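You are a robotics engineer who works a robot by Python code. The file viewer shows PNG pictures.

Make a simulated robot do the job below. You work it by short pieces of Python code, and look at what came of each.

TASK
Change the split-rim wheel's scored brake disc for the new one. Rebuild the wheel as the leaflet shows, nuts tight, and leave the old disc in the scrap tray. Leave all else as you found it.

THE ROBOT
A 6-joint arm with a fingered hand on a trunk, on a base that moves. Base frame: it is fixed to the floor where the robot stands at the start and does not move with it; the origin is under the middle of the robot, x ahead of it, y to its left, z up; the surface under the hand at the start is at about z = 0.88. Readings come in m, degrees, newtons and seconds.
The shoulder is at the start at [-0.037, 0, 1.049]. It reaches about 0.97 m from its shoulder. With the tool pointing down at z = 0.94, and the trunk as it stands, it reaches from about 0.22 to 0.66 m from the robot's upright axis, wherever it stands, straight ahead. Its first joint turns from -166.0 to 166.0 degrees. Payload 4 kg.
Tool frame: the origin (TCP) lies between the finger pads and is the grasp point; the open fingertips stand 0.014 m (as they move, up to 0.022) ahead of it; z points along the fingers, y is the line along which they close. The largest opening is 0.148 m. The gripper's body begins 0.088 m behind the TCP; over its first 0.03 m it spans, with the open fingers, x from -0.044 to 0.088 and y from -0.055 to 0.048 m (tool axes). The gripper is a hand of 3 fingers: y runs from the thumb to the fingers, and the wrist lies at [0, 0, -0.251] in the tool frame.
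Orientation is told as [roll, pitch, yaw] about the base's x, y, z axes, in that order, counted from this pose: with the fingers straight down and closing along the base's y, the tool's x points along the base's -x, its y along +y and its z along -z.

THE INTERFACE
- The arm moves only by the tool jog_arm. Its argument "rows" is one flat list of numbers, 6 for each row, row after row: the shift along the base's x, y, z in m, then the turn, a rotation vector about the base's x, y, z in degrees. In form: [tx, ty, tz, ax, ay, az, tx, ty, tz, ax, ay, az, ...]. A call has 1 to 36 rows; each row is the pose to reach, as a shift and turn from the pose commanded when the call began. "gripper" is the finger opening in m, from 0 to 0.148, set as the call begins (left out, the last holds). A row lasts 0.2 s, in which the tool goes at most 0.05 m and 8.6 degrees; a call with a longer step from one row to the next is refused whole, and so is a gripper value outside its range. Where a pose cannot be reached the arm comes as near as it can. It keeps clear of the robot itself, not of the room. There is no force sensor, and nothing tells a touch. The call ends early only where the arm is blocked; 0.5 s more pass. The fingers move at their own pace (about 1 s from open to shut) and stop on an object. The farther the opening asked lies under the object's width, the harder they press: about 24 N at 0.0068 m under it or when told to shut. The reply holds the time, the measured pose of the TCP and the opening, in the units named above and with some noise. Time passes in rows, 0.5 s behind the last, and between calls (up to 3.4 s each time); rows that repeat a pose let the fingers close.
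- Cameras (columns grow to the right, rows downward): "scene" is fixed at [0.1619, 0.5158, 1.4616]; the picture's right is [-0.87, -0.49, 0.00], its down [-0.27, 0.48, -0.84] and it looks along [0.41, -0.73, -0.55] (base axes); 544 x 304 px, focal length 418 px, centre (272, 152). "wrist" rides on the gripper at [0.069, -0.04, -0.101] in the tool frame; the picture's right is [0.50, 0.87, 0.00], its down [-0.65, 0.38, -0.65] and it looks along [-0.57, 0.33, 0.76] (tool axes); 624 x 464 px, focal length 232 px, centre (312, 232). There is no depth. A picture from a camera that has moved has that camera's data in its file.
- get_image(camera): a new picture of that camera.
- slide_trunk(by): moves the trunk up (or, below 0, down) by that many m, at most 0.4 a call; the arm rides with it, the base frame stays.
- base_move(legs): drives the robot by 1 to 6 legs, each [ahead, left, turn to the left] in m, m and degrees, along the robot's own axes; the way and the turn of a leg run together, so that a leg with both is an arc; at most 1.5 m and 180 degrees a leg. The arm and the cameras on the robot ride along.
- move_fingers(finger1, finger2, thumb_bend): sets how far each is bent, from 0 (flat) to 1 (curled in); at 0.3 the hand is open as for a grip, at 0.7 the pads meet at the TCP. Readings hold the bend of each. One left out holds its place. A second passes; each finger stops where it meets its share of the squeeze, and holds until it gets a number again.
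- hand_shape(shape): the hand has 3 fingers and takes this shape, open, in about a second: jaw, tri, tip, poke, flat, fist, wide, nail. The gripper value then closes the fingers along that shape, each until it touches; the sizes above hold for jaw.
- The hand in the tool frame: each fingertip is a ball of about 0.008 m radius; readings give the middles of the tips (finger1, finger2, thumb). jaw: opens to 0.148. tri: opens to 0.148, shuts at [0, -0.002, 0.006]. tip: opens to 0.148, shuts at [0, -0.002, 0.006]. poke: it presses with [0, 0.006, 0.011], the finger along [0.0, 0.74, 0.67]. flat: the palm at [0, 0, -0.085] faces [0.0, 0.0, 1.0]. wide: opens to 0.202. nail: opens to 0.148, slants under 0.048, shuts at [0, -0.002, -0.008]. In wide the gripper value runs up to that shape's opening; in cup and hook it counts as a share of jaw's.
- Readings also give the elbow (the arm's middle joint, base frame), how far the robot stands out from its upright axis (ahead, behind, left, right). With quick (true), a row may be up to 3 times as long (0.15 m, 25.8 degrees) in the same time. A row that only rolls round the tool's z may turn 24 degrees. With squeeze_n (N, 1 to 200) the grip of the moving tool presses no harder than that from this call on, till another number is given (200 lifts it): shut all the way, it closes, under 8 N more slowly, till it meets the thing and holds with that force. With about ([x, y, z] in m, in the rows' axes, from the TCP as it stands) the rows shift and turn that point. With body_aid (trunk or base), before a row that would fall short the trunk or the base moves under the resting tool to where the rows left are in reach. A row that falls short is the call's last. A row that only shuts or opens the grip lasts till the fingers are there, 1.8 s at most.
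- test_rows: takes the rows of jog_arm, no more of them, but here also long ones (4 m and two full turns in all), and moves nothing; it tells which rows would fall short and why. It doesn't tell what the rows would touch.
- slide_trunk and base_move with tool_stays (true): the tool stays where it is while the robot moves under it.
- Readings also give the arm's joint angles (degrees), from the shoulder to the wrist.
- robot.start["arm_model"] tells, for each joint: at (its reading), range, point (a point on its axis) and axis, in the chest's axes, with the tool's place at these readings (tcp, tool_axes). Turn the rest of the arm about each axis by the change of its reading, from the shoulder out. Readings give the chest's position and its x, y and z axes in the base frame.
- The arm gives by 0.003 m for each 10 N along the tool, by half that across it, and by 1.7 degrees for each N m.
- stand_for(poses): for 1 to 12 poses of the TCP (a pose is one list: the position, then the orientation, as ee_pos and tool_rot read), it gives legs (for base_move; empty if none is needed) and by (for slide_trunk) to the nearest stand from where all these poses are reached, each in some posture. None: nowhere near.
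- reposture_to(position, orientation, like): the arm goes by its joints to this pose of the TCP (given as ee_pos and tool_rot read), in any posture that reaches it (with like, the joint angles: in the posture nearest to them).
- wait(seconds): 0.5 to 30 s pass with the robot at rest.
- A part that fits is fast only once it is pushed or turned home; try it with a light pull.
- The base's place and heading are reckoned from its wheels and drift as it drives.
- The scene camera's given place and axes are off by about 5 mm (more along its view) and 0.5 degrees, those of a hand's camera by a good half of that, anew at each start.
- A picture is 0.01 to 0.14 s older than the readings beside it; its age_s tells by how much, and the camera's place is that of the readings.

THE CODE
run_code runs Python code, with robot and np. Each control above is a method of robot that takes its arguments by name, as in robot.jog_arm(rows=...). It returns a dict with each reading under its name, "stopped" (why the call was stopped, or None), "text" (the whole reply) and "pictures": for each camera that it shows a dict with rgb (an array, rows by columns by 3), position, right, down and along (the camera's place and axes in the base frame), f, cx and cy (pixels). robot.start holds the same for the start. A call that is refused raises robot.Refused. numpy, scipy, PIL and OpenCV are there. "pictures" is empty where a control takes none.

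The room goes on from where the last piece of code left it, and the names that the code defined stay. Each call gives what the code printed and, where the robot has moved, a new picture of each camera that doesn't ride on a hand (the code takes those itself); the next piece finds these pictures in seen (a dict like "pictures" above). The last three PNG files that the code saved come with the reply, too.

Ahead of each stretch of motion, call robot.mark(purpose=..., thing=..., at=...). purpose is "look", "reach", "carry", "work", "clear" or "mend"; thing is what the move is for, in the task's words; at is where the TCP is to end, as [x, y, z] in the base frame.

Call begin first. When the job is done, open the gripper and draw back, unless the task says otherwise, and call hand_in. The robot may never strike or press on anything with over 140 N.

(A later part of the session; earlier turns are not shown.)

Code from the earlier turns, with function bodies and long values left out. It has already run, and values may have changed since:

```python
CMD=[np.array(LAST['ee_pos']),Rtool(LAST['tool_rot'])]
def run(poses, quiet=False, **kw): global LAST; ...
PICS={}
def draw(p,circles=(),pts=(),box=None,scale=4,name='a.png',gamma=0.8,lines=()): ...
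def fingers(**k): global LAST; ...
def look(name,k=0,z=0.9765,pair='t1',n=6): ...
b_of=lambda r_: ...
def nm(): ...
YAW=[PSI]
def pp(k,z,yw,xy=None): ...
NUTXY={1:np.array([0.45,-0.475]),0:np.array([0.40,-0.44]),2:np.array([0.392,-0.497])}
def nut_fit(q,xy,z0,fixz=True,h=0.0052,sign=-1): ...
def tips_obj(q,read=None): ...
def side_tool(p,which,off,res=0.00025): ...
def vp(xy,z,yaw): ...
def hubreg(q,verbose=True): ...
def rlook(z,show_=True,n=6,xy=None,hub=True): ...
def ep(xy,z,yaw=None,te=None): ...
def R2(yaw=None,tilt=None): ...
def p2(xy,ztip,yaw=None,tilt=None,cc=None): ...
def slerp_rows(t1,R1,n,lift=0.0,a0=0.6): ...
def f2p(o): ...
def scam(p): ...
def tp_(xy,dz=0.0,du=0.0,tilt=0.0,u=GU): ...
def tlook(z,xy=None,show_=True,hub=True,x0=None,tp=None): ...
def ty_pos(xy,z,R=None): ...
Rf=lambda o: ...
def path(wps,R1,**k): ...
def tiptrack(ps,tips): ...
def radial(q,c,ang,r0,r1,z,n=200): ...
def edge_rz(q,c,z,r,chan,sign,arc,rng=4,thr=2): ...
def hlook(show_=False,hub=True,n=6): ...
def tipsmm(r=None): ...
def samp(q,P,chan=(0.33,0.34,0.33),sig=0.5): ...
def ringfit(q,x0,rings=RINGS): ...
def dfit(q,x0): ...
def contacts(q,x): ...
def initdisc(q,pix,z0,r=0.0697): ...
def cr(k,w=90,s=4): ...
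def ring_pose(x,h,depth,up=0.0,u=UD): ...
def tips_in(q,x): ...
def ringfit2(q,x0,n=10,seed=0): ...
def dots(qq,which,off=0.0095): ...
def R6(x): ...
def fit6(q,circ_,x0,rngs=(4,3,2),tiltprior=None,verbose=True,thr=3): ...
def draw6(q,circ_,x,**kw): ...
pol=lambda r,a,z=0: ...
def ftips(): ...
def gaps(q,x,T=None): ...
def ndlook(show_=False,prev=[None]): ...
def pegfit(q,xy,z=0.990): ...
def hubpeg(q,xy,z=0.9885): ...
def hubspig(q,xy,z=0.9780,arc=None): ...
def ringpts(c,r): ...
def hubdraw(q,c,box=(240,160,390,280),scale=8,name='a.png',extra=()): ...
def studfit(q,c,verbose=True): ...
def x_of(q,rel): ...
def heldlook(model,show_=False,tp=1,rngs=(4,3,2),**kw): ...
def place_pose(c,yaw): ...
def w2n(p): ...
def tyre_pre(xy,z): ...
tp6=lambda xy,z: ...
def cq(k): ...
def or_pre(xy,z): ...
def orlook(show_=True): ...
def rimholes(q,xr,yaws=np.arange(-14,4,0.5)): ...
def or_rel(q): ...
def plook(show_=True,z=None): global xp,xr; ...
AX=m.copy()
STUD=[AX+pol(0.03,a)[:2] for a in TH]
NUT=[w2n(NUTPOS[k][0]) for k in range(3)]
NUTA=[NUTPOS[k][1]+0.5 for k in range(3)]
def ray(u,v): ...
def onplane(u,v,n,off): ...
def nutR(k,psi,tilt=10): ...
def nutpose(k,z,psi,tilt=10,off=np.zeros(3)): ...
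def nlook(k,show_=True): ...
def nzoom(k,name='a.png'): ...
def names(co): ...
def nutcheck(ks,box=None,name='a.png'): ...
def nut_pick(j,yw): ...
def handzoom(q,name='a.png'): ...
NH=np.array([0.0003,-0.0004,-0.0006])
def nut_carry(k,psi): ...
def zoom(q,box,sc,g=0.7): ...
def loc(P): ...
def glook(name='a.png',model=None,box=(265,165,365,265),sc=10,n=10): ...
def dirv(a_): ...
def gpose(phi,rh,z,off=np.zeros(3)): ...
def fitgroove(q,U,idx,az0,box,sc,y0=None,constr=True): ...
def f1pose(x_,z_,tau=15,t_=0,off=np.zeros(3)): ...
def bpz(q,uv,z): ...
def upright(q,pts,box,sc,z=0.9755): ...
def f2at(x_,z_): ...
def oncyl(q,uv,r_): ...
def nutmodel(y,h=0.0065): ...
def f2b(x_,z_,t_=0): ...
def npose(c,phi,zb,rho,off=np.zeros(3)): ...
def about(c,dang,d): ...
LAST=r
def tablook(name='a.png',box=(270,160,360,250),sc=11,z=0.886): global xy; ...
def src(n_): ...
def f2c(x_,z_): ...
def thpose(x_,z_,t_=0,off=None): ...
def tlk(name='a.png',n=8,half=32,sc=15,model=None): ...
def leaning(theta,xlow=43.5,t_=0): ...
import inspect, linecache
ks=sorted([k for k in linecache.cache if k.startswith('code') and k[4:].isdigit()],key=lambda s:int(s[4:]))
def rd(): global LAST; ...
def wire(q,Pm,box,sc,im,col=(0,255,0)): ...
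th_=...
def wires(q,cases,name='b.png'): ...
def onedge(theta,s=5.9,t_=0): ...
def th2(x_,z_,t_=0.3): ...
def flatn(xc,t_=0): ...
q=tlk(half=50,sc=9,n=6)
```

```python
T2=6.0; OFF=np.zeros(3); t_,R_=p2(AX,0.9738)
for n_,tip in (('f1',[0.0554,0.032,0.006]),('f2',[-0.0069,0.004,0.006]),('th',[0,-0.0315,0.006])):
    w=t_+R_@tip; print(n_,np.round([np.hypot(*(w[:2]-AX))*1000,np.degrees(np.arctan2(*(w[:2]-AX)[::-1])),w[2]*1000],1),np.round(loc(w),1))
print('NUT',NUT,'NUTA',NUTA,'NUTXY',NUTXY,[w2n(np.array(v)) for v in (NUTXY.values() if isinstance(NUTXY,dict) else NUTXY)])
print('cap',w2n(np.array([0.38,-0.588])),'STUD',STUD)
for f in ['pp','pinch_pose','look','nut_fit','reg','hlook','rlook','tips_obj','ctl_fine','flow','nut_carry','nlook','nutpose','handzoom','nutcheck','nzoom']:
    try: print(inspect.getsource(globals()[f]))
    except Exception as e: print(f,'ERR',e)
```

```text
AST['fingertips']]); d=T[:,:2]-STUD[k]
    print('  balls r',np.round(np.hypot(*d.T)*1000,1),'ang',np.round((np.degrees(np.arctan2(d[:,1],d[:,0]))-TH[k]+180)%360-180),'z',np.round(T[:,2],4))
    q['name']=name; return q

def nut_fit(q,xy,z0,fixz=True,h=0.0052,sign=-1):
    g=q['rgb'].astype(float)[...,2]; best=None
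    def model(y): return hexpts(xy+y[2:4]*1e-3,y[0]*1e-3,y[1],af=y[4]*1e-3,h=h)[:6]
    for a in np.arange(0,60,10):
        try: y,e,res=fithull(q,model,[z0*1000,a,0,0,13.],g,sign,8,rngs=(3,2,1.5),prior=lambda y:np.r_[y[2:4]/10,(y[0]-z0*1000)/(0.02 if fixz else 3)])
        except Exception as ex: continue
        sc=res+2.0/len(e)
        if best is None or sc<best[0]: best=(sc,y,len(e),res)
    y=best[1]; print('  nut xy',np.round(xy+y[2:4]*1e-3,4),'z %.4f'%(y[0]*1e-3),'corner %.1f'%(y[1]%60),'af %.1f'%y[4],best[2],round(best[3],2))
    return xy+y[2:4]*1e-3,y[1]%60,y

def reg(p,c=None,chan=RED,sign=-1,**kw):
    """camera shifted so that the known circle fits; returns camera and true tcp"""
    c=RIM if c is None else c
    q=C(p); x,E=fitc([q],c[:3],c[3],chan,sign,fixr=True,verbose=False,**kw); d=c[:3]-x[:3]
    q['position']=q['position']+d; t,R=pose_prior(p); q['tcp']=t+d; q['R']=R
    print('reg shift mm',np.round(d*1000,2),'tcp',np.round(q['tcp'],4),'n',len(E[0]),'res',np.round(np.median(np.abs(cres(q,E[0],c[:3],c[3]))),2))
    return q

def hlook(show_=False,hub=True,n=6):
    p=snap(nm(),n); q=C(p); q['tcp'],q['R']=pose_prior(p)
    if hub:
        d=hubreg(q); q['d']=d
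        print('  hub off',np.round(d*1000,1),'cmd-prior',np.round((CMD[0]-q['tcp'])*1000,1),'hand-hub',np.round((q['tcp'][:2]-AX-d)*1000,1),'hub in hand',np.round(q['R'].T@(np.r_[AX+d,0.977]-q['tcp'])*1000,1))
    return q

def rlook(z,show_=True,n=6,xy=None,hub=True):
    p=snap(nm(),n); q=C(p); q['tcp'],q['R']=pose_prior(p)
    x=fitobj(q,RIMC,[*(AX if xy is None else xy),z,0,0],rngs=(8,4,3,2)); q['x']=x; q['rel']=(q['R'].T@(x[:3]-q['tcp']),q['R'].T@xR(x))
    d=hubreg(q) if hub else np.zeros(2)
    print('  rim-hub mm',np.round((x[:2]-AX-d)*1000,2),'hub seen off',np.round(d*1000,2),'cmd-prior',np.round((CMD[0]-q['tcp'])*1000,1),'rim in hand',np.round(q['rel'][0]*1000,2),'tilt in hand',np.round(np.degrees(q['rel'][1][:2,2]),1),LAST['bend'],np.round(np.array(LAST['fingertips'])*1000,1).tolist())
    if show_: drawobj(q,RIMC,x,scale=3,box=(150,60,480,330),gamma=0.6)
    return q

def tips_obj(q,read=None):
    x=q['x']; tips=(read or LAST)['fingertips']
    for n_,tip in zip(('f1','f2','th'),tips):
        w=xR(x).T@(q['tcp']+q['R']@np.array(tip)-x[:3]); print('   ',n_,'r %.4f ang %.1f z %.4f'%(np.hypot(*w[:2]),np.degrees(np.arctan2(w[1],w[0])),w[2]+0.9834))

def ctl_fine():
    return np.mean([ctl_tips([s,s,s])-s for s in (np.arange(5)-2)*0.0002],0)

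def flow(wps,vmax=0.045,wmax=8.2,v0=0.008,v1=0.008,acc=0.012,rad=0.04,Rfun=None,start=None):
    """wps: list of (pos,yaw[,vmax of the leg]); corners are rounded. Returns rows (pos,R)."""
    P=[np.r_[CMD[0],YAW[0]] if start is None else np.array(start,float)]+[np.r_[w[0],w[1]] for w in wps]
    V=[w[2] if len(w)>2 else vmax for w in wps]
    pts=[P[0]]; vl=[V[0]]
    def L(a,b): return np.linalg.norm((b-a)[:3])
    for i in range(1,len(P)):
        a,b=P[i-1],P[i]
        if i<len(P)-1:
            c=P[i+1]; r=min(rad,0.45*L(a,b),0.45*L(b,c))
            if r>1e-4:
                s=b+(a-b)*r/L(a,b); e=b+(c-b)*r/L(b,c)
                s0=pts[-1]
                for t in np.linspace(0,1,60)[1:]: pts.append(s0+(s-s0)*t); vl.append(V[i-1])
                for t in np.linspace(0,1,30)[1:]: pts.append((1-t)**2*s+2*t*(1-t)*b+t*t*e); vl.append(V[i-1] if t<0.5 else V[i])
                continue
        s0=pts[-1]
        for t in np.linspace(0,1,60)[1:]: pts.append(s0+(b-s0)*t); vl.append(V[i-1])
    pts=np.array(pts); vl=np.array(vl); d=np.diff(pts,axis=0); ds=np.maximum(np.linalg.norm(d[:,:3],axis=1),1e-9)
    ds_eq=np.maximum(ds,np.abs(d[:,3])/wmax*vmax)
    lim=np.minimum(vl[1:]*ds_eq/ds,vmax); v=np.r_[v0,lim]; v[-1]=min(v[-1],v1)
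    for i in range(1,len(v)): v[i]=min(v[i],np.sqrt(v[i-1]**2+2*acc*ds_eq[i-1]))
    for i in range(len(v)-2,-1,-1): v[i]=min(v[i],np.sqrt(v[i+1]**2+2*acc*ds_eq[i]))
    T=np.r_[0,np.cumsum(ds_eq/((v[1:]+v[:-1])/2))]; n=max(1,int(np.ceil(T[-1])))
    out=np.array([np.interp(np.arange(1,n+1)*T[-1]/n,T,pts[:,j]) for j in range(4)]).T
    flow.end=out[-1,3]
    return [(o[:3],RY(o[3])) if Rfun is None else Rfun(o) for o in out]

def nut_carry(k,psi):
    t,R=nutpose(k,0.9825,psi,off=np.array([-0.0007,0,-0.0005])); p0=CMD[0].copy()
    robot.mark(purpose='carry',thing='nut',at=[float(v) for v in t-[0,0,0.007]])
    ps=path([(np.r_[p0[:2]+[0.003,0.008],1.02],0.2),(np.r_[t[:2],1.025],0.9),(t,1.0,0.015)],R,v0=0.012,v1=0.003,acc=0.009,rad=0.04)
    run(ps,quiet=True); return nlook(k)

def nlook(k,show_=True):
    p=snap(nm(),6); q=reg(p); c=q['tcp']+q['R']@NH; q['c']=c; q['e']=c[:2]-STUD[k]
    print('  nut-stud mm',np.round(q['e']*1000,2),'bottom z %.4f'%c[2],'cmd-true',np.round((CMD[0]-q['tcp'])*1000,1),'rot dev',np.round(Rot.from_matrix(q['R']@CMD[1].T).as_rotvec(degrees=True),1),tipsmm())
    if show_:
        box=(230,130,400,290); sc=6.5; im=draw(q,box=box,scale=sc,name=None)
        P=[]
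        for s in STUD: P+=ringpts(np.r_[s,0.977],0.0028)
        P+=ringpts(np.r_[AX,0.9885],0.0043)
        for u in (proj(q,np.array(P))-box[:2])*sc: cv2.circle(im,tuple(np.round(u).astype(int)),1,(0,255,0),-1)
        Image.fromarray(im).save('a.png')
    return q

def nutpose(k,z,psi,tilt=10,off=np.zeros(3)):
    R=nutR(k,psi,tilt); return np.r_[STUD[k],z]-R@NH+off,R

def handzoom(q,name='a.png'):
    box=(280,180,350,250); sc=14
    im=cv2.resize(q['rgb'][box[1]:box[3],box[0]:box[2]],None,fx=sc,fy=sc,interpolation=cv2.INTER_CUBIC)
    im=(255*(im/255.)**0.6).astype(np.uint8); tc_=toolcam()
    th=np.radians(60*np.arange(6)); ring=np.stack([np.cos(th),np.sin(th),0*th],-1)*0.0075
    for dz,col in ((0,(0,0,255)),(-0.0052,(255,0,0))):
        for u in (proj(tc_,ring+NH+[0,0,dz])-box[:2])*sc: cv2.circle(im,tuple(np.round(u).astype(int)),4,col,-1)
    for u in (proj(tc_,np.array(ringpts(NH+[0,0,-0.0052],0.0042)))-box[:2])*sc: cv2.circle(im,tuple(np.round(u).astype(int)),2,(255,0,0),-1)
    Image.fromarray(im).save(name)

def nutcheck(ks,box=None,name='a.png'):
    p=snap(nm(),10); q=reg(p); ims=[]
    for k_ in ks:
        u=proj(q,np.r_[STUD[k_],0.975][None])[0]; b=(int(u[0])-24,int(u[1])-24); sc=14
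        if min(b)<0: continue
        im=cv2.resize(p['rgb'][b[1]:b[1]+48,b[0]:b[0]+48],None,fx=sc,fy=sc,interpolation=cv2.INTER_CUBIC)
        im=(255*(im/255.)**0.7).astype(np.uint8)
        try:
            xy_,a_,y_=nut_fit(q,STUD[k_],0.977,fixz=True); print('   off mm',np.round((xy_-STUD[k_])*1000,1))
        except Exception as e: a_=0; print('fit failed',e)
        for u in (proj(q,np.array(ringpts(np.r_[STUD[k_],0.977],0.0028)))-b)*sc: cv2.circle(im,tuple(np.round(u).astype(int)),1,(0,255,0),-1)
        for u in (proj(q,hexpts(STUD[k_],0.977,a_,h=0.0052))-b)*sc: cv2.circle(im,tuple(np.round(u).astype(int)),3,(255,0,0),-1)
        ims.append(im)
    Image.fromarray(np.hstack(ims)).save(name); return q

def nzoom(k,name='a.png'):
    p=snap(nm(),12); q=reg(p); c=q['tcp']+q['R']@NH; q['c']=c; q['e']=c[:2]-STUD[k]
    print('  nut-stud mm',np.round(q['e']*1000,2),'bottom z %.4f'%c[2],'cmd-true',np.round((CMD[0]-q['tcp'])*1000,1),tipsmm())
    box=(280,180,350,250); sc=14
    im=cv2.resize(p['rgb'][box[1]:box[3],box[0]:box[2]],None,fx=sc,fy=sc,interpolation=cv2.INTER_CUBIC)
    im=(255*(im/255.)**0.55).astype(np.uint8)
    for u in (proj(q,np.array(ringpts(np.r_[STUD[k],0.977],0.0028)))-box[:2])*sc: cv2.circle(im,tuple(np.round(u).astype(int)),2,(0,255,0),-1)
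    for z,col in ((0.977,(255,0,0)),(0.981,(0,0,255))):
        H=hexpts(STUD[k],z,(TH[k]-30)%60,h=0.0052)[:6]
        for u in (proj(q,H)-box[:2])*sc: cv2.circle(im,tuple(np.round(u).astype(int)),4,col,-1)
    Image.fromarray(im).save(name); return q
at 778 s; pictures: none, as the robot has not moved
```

```python
T2=6.0; OFF=np.zeros(3); t_,R_=p2(AX,0.9738)
for n_,tip in (('f1',[0.0554,0.032,0.006]),('f2',[-0.0069,0.004,0.006]),('th',[0,-0.0315,0.006])):
    w=t_+R_@tip; print(n_,np.round([np.hypot(*(w[:2]-AX))*1000,np.degrees(np.arctan2(*(w[:2]-AX)[::-1])),w[2]*1000],1),np.round(loc(w),1))
print('NUT',NUT,'NUTA',NUTA,'NUTXY',NUTXY)
print('cap',w2n(np.array([0.38,-0.588])),'STUD',STUD)
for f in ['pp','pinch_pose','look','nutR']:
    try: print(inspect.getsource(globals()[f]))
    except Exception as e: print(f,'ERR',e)
print(NH)
import re
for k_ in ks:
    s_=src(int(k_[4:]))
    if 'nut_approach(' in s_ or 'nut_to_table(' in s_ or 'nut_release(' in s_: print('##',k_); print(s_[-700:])
```

```text
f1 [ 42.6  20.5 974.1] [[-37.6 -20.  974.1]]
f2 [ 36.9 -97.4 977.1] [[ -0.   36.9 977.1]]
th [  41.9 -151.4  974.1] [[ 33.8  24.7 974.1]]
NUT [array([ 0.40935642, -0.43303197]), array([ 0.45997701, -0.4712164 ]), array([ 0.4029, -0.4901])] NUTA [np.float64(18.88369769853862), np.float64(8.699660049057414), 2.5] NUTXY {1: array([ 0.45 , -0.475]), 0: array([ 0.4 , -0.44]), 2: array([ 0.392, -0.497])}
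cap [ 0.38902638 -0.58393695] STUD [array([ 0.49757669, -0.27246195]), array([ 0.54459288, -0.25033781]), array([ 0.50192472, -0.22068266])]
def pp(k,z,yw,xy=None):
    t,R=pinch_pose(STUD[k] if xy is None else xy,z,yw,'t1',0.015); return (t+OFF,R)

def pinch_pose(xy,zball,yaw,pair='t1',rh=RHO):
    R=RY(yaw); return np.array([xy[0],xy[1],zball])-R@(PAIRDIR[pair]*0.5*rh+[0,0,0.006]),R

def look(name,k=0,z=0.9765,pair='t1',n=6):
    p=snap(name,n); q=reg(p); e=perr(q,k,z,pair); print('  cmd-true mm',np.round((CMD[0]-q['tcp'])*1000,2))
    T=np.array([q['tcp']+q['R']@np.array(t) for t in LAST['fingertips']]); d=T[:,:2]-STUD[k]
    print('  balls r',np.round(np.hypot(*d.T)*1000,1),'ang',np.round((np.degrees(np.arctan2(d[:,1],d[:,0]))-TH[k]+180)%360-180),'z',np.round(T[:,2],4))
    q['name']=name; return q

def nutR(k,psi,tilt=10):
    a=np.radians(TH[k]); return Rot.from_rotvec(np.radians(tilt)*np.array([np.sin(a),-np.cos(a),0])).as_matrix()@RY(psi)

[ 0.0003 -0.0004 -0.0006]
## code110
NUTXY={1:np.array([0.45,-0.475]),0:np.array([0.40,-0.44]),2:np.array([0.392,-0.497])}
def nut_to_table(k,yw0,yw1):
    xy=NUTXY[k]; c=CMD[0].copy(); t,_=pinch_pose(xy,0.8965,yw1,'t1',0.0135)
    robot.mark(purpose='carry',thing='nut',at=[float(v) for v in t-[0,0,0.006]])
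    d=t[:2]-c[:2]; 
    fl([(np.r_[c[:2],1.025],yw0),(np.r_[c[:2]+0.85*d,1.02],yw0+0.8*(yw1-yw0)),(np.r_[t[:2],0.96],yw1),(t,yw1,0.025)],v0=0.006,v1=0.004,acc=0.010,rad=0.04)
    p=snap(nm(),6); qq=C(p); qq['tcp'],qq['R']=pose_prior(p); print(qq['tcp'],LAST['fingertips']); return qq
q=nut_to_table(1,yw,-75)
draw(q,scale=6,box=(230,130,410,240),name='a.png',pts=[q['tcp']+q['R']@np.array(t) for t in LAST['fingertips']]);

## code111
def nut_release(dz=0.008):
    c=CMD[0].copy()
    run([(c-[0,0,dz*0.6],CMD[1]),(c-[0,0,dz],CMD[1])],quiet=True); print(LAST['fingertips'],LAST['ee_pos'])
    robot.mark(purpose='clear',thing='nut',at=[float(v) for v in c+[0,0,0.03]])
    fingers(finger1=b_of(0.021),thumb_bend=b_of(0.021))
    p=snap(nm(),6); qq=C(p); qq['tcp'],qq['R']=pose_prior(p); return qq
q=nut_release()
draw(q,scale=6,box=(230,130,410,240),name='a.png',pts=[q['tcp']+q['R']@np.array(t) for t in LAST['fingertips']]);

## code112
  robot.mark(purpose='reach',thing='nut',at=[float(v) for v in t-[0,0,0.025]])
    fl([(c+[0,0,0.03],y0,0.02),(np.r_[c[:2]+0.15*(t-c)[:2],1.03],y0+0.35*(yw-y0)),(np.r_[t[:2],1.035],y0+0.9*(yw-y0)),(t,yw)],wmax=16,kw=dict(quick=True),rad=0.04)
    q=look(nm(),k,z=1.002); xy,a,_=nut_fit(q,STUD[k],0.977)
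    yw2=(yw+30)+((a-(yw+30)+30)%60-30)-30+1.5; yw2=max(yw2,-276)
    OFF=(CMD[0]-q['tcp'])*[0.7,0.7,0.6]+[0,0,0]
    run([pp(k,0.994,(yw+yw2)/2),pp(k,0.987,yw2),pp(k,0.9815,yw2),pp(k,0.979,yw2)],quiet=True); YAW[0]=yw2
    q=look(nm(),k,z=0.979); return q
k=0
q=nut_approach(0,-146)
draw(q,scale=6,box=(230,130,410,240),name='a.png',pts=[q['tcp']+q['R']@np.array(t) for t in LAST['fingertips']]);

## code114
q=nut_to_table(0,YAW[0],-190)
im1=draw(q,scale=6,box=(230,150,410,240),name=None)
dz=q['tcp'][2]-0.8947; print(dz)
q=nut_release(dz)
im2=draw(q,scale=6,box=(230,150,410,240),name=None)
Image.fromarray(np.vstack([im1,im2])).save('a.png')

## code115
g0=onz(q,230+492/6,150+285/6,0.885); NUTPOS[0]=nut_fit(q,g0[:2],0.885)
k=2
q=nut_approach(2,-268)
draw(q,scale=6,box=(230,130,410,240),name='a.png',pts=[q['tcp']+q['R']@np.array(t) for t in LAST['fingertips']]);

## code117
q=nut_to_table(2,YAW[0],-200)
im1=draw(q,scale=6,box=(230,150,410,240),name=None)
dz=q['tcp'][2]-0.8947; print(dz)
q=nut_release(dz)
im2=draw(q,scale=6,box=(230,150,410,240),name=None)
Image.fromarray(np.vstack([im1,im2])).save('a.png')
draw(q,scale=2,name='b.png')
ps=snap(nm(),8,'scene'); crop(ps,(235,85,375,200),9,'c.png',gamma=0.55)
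at 778 s; pictures: none, as the robot has not moved
```

```python
OFF=np.array([-0.0008,0.0006,0.0003]); yw=-52.0
t,R=pp(1,1.002,yw); p0=CMD[0].copy(); R0_=CMD[1].copy()
robot.mark(purpose='mend',thing='nut',at=[float(v) for v in t-[0,0,0.025]])
ps=[(p0+[0,0,0.004],R0_),(p0+[0,0,0.010],R0_)]
CMDs=(CMD[0].copy(),CMD[1].copy()); CMD[0]=p0+[0,0,0.010]
ps+=slerp_rows(t,R,7,lift=0.003); CMD[0]=CMDs[0]
r=run(ps,quiet=True,quick=True); YAW[0]=yw
r=fingers(finger1=b_of(0.021),thumb_bend=b_of(0.021),finger2=0.27)
q=look(nm(),1,z=1.002); xy,a,_=nut_fit(q,STUD[1],0.977)
draw(q,scale=4,box=(180,90,480,320),name='a.png',pts=[q['tcp']+q['R']@np.array(t) for t in LAST['fingertips']]);
```

```text
err mm [-0.8 -1.8  1.9] deg [-0.  -0.1 -0.1] w 0.0593
  fingers None [0.63, 0.38, 0.63] [[17.4, 10.1, 5.5], [-57.8, 34.1, 8.3], [0.5, -21.0, 5.7]] [0.5499, -0.2543, 1.0102]
reg shift mm [ 1.06 -0.15 -0.42] tcp [ 0.5515 -0.2548  1.0094] n 54 res 0.11
  pinch err mm [-0.33 -1.51  1.32] yaw -52.1
  cmd-true mm [-0.8   2.28 -1.06]
  balls r [16.  75.3 19.7] ang [  79.  -18. -115.] z [1.0039 1.0014 1.0036]
  nut xy [ 0.5453 -0.251 ] z 0.9770 corner 24.2 af 13.3 47 0.11
at 782 s; pictures: scene, a.png
```

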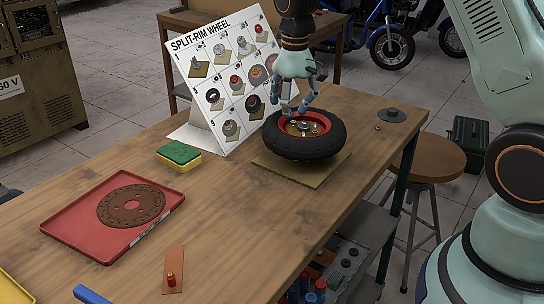

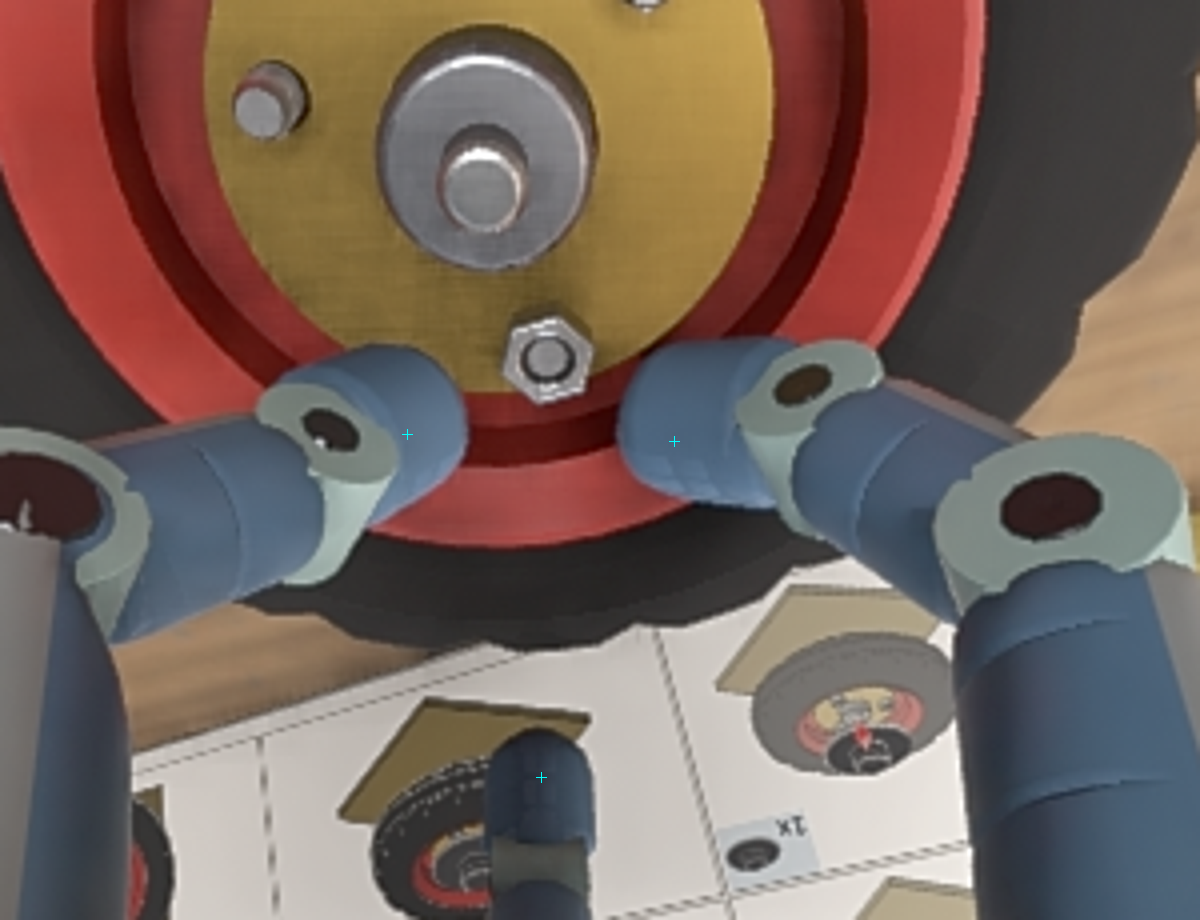

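```python
OFF=np.array([-0.0005,0.0016,-0.0003])
r=run([pp(1,0.997,yw),pp(1,0.993,yw)],quiet=True); print(LAST['bend'],tipsmm())
if LAST['bend'][1]>0.29: r=fingers(finger2=0.27)
if LAST['bend'][1]<=0.29:
    r=run([pp(1,0.987,yw),pp(1,0.9815,yw),pp(1,0.979,yw)],quiet=True)
q=look(nm(),1,z=0.979)
draw(q,scale=4,box=(180,90,480,320),name='a.png',pts=[q['tcp']+q['R']@np.array(t) for t in LAST['fingertips']]);
```

```text
err mm [-0.9 -0.8  0.1] deg [ 0.  -0.2 -0.1] w 0.021
[0.63, 0.27, 0.63] [[17.4, 10.1, 5.5], [-74.0, 42.3, 4.2], [0.5, -21.0, 5.7]]
   err mm [-1.  -0.3  1.5] deg [-0.  -0.3 -0.1] w 0.021
reg shift mm [ 0.52 -0.02 -0.44] tcp [ 0.5518 -0.2524  0.9858] n 55 res 0.12
  pinch err mm [-0.05  0.9   0.78] yaw -52.1
  cmd-true mm [-0.79  0.86 -1.11]
  balls r [18.4 92.7 17.5] ang [  81.  -17. -119.] z [0.9803 0.982  0.98  ]
at 784 s; pictures: scene, a.png
```

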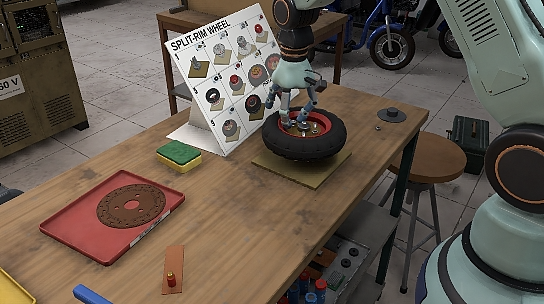

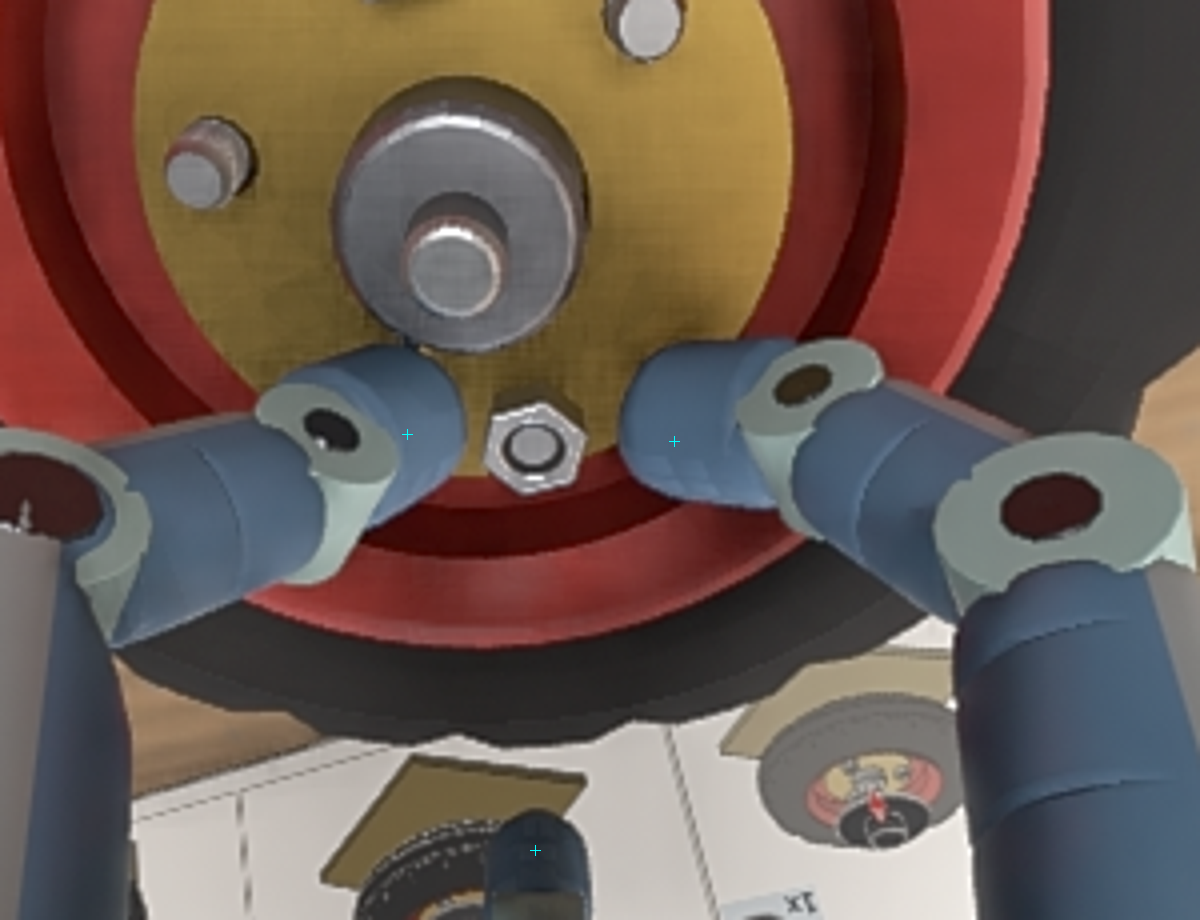

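```python
NUTXY[1]=np.array([0.455,-0.465])
def nut_pinch2(k,q,d,z=0.9764):
    zb=np.mean([(q['tcp']+q['R']@np.array(LAST['fingertips'][i]))[2] for i in (0,2)])
    run([(CMD[0]+np.r_[d,z-zb],CMD[1])],quiet=True)
    fingers(finger1=0.672,thumb_bend=0.672)
    q=look(nm(),k,z=0.9764); draw(q,scale=6,box=(230,130,410,240),name='b.png')
    robot.mark(purpose='carry',thing='nut',at=[float(NUTXY[k][0]),float(NUTXY[k][1]),0.895])
    c=CMD[0].copy()
    run([(c+[0,0,0.002],CMD[1]),(c+[0,0,0.0045],CMD[1]),(c+[0,0,0.009],CMD[1])],quiet=True); print(LAST['fingertips'])
    q=look(nm(),k,z=0.9854)
    draw(q,scale=6,box=(230,130,410,240),name='a.png',pts=[q['tcp']+q['R']@np.array(t) for t in LAST['fingertips']]); return q
q=nut_pinch2(1,q,[0.0003,-0.0009])
```

```text
err mm [-0.6  0.9  2.4] deg [-0.  -0.3 -0.1] w 0.0204
  fingers None [0.65, 0.27, 0.68] [[15.1, 6.8, 6.3], [-74.0, 42.3, 4.2], [1.4, -13.8, 6.8]] [0.5494, -0.2534, 0.9838]
reg shift mm [0.64 0.07 0.23] tcp [ 0.551  -0.2534  0.984 ] n 57 res 0.13
  pinch err mm [-0.94 -0.08  1.54] yaw -52.3
  cmd-true mm [ 0.39  0.95 -3.03]
  balls r [13.3 92.3 11.7] ang [  84.  -18. -113.] z [0.9776 0.98   0.9771]
   err mm [ 0.1 -0.8  1.3] deg [-0.  -0.3  0. ] w 0.0066
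[[0.0043, 0.0104, 0.0042], [-0.074, 0.0423, 0.0042], [-0.0006, -0.0098, 0.0061]]
reg shift mm [ 0.15 -0.09 -0.24] tcp [ 0.5521 -0.2535  0.9913] n 53 res 0.11
  pinch err mm [ 0.23 -0.23 -0.1 ] yaw -52.0
  cmd-true mm [-0.76  1.08 -1.41]
  balls r [14.7 93.4  9.7] ang [ 32. -18. -84.] z [0.9872 0.9876 0.9852]
at 787 s; pictures: scene, b.png, a.png
```

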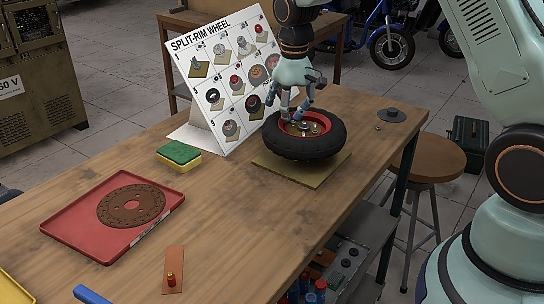

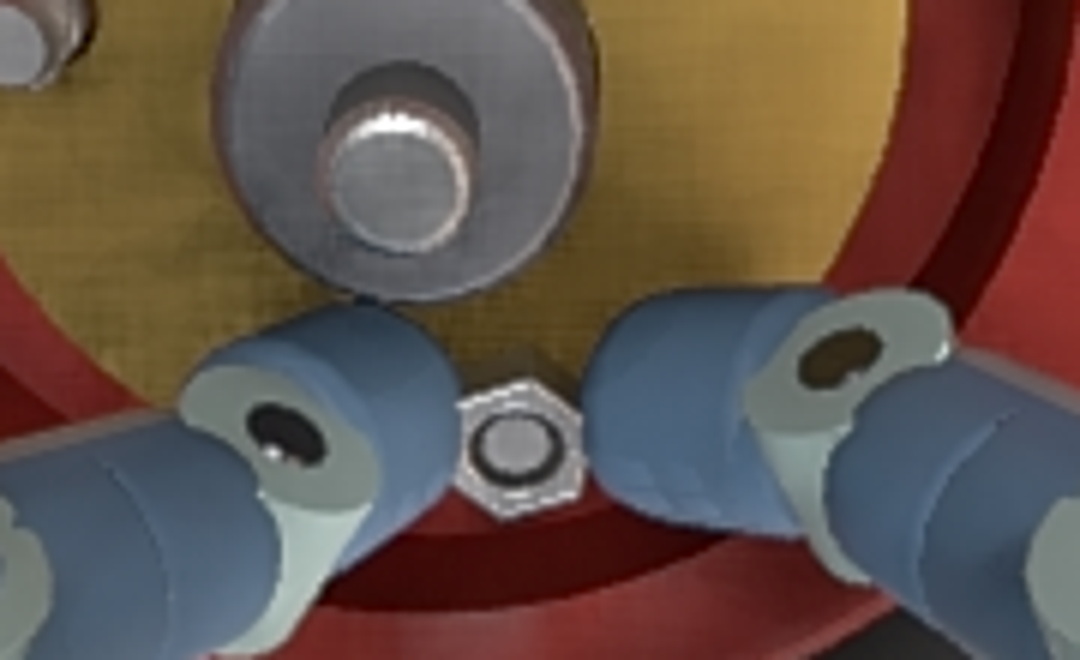

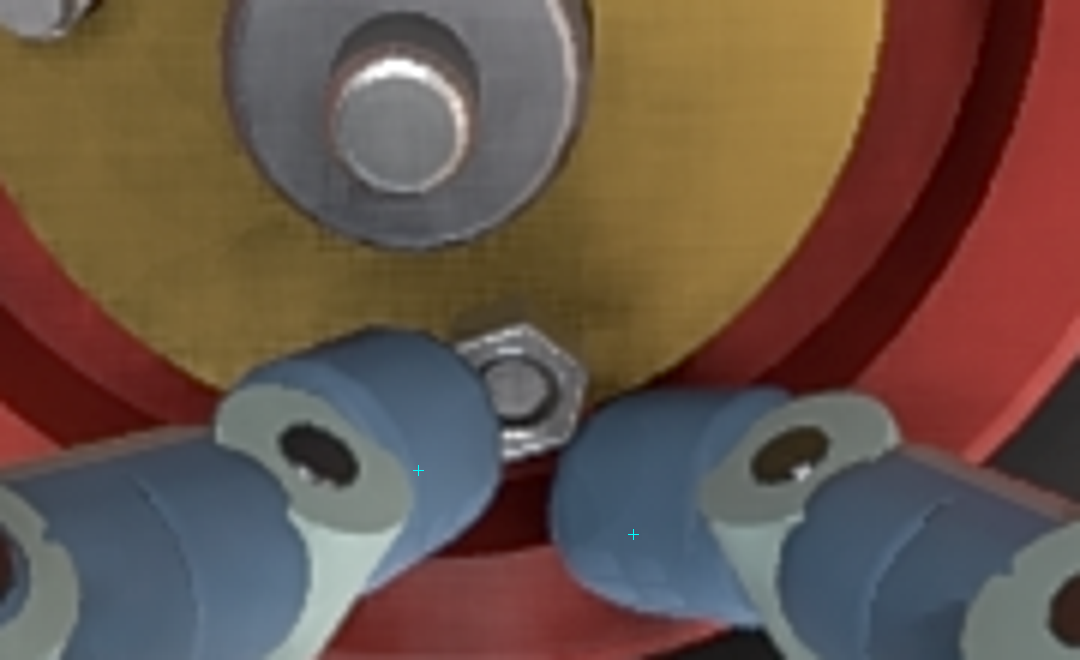

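```python
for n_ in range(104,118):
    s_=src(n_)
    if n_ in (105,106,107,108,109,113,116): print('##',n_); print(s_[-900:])
for k_,p_ in PICS.items():
    r_0=p_.get('read') or {}
    if 'time_s' in r_0 and r_0.get('bend') and r_0['bend'][1]<0.33 and r_0['bend'][0]>0.6 and (r_0['time_s']<400 or r_0['time_s']>780):
        print(k_,r_0['time_s'],r_0['ee_pos'],'cmd-ee',np.round((p_['cmd'][0]-r_0['ee_pos'])*1000,1),r_0['tool_rot'],r_0['bend'],tipsmm(r_0))
q=nutcheck([1])
```

```text
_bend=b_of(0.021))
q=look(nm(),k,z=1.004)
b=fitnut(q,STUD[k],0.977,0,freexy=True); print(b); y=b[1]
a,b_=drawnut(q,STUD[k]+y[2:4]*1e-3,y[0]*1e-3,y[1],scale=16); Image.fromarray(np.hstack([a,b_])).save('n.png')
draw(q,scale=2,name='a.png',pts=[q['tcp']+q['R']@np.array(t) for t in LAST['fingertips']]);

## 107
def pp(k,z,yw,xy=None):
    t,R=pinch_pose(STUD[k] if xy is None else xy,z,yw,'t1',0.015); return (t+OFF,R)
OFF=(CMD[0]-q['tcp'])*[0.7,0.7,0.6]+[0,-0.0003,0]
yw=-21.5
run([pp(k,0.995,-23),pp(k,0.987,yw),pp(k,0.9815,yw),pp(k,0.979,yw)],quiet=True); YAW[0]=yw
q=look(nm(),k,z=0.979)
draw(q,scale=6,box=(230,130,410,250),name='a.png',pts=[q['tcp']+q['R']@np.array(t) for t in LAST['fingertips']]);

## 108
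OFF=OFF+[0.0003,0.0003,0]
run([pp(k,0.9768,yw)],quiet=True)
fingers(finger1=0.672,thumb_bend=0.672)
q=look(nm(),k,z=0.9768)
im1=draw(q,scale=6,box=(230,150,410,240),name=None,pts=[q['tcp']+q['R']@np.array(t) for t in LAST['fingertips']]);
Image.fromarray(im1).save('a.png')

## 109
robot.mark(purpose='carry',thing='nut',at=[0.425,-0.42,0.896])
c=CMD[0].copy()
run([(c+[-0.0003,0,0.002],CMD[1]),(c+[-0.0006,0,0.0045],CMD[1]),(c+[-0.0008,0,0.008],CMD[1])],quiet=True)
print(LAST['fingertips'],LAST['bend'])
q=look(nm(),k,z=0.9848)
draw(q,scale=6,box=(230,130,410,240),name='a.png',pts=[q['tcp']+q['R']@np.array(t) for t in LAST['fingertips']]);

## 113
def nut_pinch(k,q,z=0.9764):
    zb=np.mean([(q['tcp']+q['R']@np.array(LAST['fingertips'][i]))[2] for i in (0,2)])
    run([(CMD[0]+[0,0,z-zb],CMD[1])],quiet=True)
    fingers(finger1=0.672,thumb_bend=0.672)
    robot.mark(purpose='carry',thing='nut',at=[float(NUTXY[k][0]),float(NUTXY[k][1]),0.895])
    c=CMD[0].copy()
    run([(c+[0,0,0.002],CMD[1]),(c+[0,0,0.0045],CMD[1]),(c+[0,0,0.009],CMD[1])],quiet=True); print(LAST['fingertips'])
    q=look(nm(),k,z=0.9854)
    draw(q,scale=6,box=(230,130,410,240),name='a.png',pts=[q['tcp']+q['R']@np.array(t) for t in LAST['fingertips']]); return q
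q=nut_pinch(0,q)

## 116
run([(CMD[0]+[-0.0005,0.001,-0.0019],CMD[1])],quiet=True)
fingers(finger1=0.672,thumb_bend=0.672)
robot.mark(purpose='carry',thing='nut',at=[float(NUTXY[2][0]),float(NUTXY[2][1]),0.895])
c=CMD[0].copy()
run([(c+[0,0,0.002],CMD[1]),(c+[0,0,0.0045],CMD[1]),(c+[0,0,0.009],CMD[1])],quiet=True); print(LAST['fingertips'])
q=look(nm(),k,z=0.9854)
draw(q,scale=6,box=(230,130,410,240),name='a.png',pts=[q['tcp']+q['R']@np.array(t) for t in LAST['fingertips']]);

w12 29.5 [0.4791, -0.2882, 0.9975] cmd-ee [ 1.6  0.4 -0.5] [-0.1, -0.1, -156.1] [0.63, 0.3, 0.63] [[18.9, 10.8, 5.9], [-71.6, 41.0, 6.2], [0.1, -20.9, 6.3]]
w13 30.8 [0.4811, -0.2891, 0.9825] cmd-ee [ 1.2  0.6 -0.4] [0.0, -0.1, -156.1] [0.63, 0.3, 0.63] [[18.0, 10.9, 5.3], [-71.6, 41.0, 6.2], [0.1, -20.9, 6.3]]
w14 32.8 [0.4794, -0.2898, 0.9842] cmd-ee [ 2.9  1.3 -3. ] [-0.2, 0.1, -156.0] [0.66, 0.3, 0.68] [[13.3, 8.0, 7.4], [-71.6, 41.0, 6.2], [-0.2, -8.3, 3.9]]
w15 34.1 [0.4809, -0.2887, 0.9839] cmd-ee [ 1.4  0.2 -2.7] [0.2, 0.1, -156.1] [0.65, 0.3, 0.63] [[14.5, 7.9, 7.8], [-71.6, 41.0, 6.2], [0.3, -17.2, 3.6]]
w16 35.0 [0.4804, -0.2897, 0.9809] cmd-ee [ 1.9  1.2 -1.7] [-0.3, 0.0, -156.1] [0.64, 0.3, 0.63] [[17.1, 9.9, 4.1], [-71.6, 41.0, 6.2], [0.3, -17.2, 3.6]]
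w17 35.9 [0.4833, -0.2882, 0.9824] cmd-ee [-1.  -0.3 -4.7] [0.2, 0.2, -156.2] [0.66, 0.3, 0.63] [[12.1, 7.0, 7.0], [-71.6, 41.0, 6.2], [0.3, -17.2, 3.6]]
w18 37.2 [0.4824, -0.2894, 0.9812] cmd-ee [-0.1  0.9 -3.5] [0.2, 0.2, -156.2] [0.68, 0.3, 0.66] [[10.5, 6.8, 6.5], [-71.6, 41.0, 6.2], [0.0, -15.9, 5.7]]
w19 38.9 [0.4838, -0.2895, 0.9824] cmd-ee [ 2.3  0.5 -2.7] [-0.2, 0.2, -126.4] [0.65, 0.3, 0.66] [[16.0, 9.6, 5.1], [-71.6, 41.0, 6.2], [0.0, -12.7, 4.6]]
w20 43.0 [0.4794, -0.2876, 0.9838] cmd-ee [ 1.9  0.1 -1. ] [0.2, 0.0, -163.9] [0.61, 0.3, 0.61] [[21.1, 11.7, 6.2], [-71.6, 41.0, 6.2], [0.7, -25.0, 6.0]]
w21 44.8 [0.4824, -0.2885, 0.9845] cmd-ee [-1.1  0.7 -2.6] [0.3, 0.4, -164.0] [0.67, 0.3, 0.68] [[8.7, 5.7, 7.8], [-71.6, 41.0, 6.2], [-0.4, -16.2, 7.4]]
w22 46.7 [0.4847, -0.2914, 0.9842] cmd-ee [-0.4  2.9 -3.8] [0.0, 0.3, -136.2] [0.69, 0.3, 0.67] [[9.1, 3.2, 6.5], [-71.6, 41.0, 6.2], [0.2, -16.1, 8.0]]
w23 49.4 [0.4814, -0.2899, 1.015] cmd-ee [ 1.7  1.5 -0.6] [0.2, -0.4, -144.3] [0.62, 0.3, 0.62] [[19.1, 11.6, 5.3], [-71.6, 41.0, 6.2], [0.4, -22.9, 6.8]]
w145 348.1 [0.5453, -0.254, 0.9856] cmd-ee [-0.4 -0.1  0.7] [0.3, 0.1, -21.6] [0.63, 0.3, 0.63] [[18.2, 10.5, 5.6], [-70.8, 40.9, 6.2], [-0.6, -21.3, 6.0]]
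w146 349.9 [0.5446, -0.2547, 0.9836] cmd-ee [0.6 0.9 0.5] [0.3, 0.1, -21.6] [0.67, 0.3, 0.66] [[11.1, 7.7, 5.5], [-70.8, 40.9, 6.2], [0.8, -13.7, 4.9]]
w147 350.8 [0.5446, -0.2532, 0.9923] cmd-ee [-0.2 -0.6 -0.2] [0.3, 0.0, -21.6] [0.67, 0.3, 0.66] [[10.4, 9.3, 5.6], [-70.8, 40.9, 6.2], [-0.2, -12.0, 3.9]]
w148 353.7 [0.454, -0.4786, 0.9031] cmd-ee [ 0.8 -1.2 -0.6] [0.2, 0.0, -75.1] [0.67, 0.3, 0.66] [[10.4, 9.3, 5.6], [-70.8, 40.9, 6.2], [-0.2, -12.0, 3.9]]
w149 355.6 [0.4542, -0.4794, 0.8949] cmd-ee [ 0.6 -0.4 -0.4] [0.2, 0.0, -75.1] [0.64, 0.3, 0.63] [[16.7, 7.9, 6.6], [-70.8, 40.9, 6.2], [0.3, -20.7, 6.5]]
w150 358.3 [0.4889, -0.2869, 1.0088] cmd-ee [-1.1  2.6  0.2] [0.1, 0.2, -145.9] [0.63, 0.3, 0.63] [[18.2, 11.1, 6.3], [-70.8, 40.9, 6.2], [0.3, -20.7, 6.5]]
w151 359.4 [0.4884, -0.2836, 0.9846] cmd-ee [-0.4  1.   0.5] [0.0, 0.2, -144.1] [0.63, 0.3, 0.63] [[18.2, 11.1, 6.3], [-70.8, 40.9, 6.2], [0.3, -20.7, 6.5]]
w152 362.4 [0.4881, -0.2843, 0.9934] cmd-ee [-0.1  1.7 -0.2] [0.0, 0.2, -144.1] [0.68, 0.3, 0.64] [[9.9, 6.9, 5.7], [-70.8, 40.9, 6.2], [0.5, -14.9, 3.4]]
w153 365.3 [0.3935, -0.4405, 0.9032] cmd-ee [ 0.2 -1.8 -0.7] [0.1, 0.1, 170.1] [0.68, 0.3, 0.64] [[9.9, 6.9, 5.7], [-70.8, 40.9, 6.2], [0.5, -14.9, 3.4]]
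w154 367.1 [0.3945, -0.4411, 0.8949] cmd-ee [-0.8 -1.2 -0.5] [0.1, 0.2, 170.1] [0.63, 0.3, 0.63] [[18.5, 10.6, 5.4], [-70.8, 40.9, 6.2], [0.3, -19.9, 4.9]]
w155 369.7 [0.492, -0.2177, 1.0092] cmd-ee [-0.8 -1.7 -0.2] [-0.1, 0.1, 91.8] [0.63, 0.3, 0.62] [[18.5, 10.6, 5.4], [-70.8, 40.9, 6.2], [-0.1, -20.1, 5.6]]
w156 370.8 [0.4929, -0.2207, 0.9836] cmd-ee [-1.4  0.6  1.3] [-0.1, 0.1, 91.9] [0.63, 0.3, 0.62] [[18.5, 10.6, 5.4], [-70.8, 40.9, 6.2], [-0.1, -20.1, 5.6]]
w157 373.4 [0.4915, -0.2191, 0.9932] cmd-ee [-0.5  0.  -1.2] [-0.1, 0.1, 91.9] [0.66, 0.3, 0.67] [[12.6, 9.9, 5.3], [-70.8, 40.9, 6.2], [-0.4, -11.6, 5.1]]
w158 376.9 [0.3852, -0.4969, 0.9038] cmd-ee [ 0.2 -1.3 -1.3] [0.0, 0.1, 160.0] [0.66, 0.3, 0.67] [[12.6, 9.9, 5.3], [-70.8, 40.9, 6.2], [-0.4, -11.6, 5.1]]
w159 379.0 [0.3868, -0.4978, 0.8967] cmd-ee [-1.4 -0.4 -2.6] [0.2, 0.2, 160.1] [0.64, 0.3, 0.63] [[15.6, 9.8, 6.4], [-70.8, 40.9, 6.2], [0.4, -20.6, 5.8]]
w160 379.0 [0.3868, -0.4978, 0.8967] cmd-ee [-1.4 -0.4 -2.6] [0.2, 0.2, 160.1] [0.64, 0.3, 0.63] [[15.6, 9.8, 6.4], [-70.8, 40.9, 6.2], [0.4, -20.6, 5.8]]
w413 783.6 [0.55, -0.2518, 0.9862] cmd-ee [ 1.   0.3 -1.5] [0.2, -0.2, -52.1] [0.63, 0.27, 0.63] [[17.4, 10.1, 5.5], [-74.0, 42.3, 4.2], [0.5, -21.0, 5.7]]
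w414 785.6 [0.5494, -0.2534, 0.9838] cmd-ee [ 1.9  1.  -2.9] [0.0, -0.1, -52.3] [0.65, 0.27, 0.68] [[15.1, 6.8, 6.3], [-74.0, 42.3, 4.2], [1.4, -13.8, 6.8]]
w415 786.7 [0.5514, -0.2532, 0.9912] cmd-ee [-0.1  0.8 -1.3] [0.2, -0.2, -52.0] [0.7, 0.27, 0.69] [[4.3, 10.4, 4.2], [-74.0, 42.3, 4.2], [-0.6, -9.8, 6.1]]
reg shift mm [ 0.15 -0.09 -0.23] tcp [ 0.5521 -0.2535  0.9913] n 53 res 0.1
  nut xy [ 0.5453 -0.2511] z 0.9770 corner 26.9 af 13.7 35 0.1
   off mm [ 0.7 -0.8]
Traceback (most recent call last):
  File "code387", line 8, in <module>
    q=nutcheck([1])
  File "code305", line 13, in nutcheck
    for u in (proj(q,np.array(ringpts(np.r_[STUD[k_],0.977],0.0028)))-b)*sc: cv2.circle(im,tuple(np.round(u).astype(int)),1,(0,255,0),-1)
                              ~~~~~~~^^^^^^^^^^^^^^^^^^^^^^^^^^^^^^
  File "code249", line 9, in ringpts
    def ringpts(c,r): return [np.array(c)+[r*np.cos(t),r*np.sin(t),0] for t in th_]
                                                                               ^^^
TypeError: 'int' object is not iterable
at 787 s; pictures: none, as the robot has not moved
```

```python
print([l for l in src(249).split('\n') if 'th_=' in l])
exec([l for l in src(249).split('\n') if 'th_=' in l][0].strip()); print(th_)
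robot.mark(purpose='mend',thing='nut',at=[float(v) for v in pp(1,0.978,-58)[0]])
r=fingers(finger1=b_of(0.021),thumb_bend=b_of(0.021))
yw=-58.0; OFF=np.array([-0.0005,0.0008,-0.0008])
r=run([pp(1,0.983,-56),pp(1,0.9805,yw),pp(1,0.9795,yw)],quiet=True); YAW[0]=yw; print(tipsmm())
q=look(nm(),1,z=0.9795)
draw(q,scale=6,box=(230,130,410,240),name='a.png',pts=[q['tcp']+q['R']@np.array(t) for t in LAST['fingertips']]);
```

```text
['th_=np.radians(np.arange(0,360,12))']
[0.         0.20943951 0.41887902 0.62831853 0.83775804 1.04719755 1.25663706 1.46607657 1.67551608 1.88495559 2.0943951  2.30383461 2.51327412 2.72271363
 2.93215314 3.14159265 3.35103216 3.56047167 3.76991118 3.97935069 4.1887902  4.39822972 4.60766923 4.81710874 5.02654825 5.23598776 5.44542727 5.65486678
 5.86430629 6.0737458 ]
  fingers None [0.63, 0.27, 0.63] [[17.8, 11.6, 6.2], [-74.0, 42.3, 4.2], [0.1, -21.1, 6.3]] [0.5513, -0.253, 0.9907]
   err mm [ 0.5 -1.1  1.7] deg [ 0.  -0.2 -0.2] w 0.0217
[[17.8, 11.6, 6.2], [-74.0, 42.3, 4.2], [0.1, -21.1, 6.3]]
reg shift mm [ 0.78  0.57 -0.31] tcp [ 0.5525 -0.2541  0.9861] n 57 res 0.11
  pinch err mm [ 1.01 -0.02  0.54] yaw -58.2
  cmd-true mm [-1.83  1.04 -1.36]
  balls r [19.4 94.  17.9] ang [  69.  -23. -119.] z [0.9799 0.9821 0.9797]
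at 788 s; pictures: scene, a.png
```

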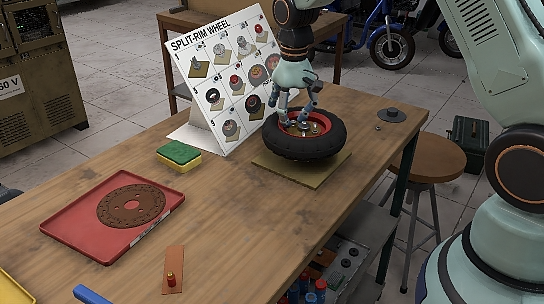

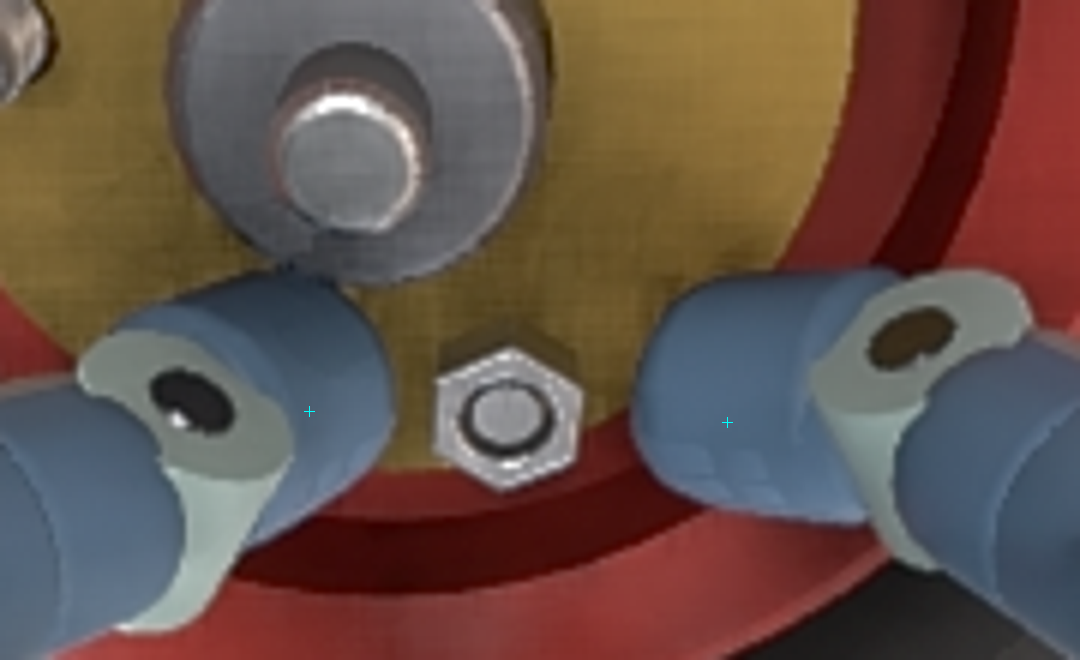

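```python
q=nut_pinch2(1,q,[-0.0012,0.0001],z=0.9779)
```

```text
err mm [-1.  -1.5  1.6] deg [-0.1 -0.3 -0.2] w 0.0217
  fingers None [0.67, 0.27, 0.66] [[11.1, 7.5, 5.7], [-74.0, 42.3, 4.2], [0.1, -14.6, 5.5]] [0.5482, -0.253, 0.9833]
reg shift mm [ 0.8  -0.14 -0.1 ] tcp [ 0.5501 -0.2537  0.9835] n 57 res 0.09
  pinch err mm [-1.46  0.37  1.08] yaw -58.1
  cmd-true mm [-0.56  0.73 -0.69]
  balls r [11.7 91.7 13. ] ang [  64.  -24. -118.] z [0.9778 0.9796 0.978 ]
   err mm [-1.1 -1.6  1. ] deg [-0.  -0.4 -0.2] w 0.0106
[[0.0143, 0.0058, 0.0068], [-0.074, 0.0423, 0.0042], [-0.0005, -0.0149, 0.0072]]
reg shift mm [ 1.8   0.11 -0.58] tcp [ 0.5505 -0.2547  0.992 ] n 55 res 0.12
  pinch err mm [-1.02 -0.63  0.55] yaw -58.2
  cmd-true mm [-0.99  1.74 -0.17]
  balls r [11.4 92.5 14.2] ang [  78.  -24. -112.] z [0.9852 0.9883 0.9847]
at 791 s; pictures: scene, b.png, a.png
```

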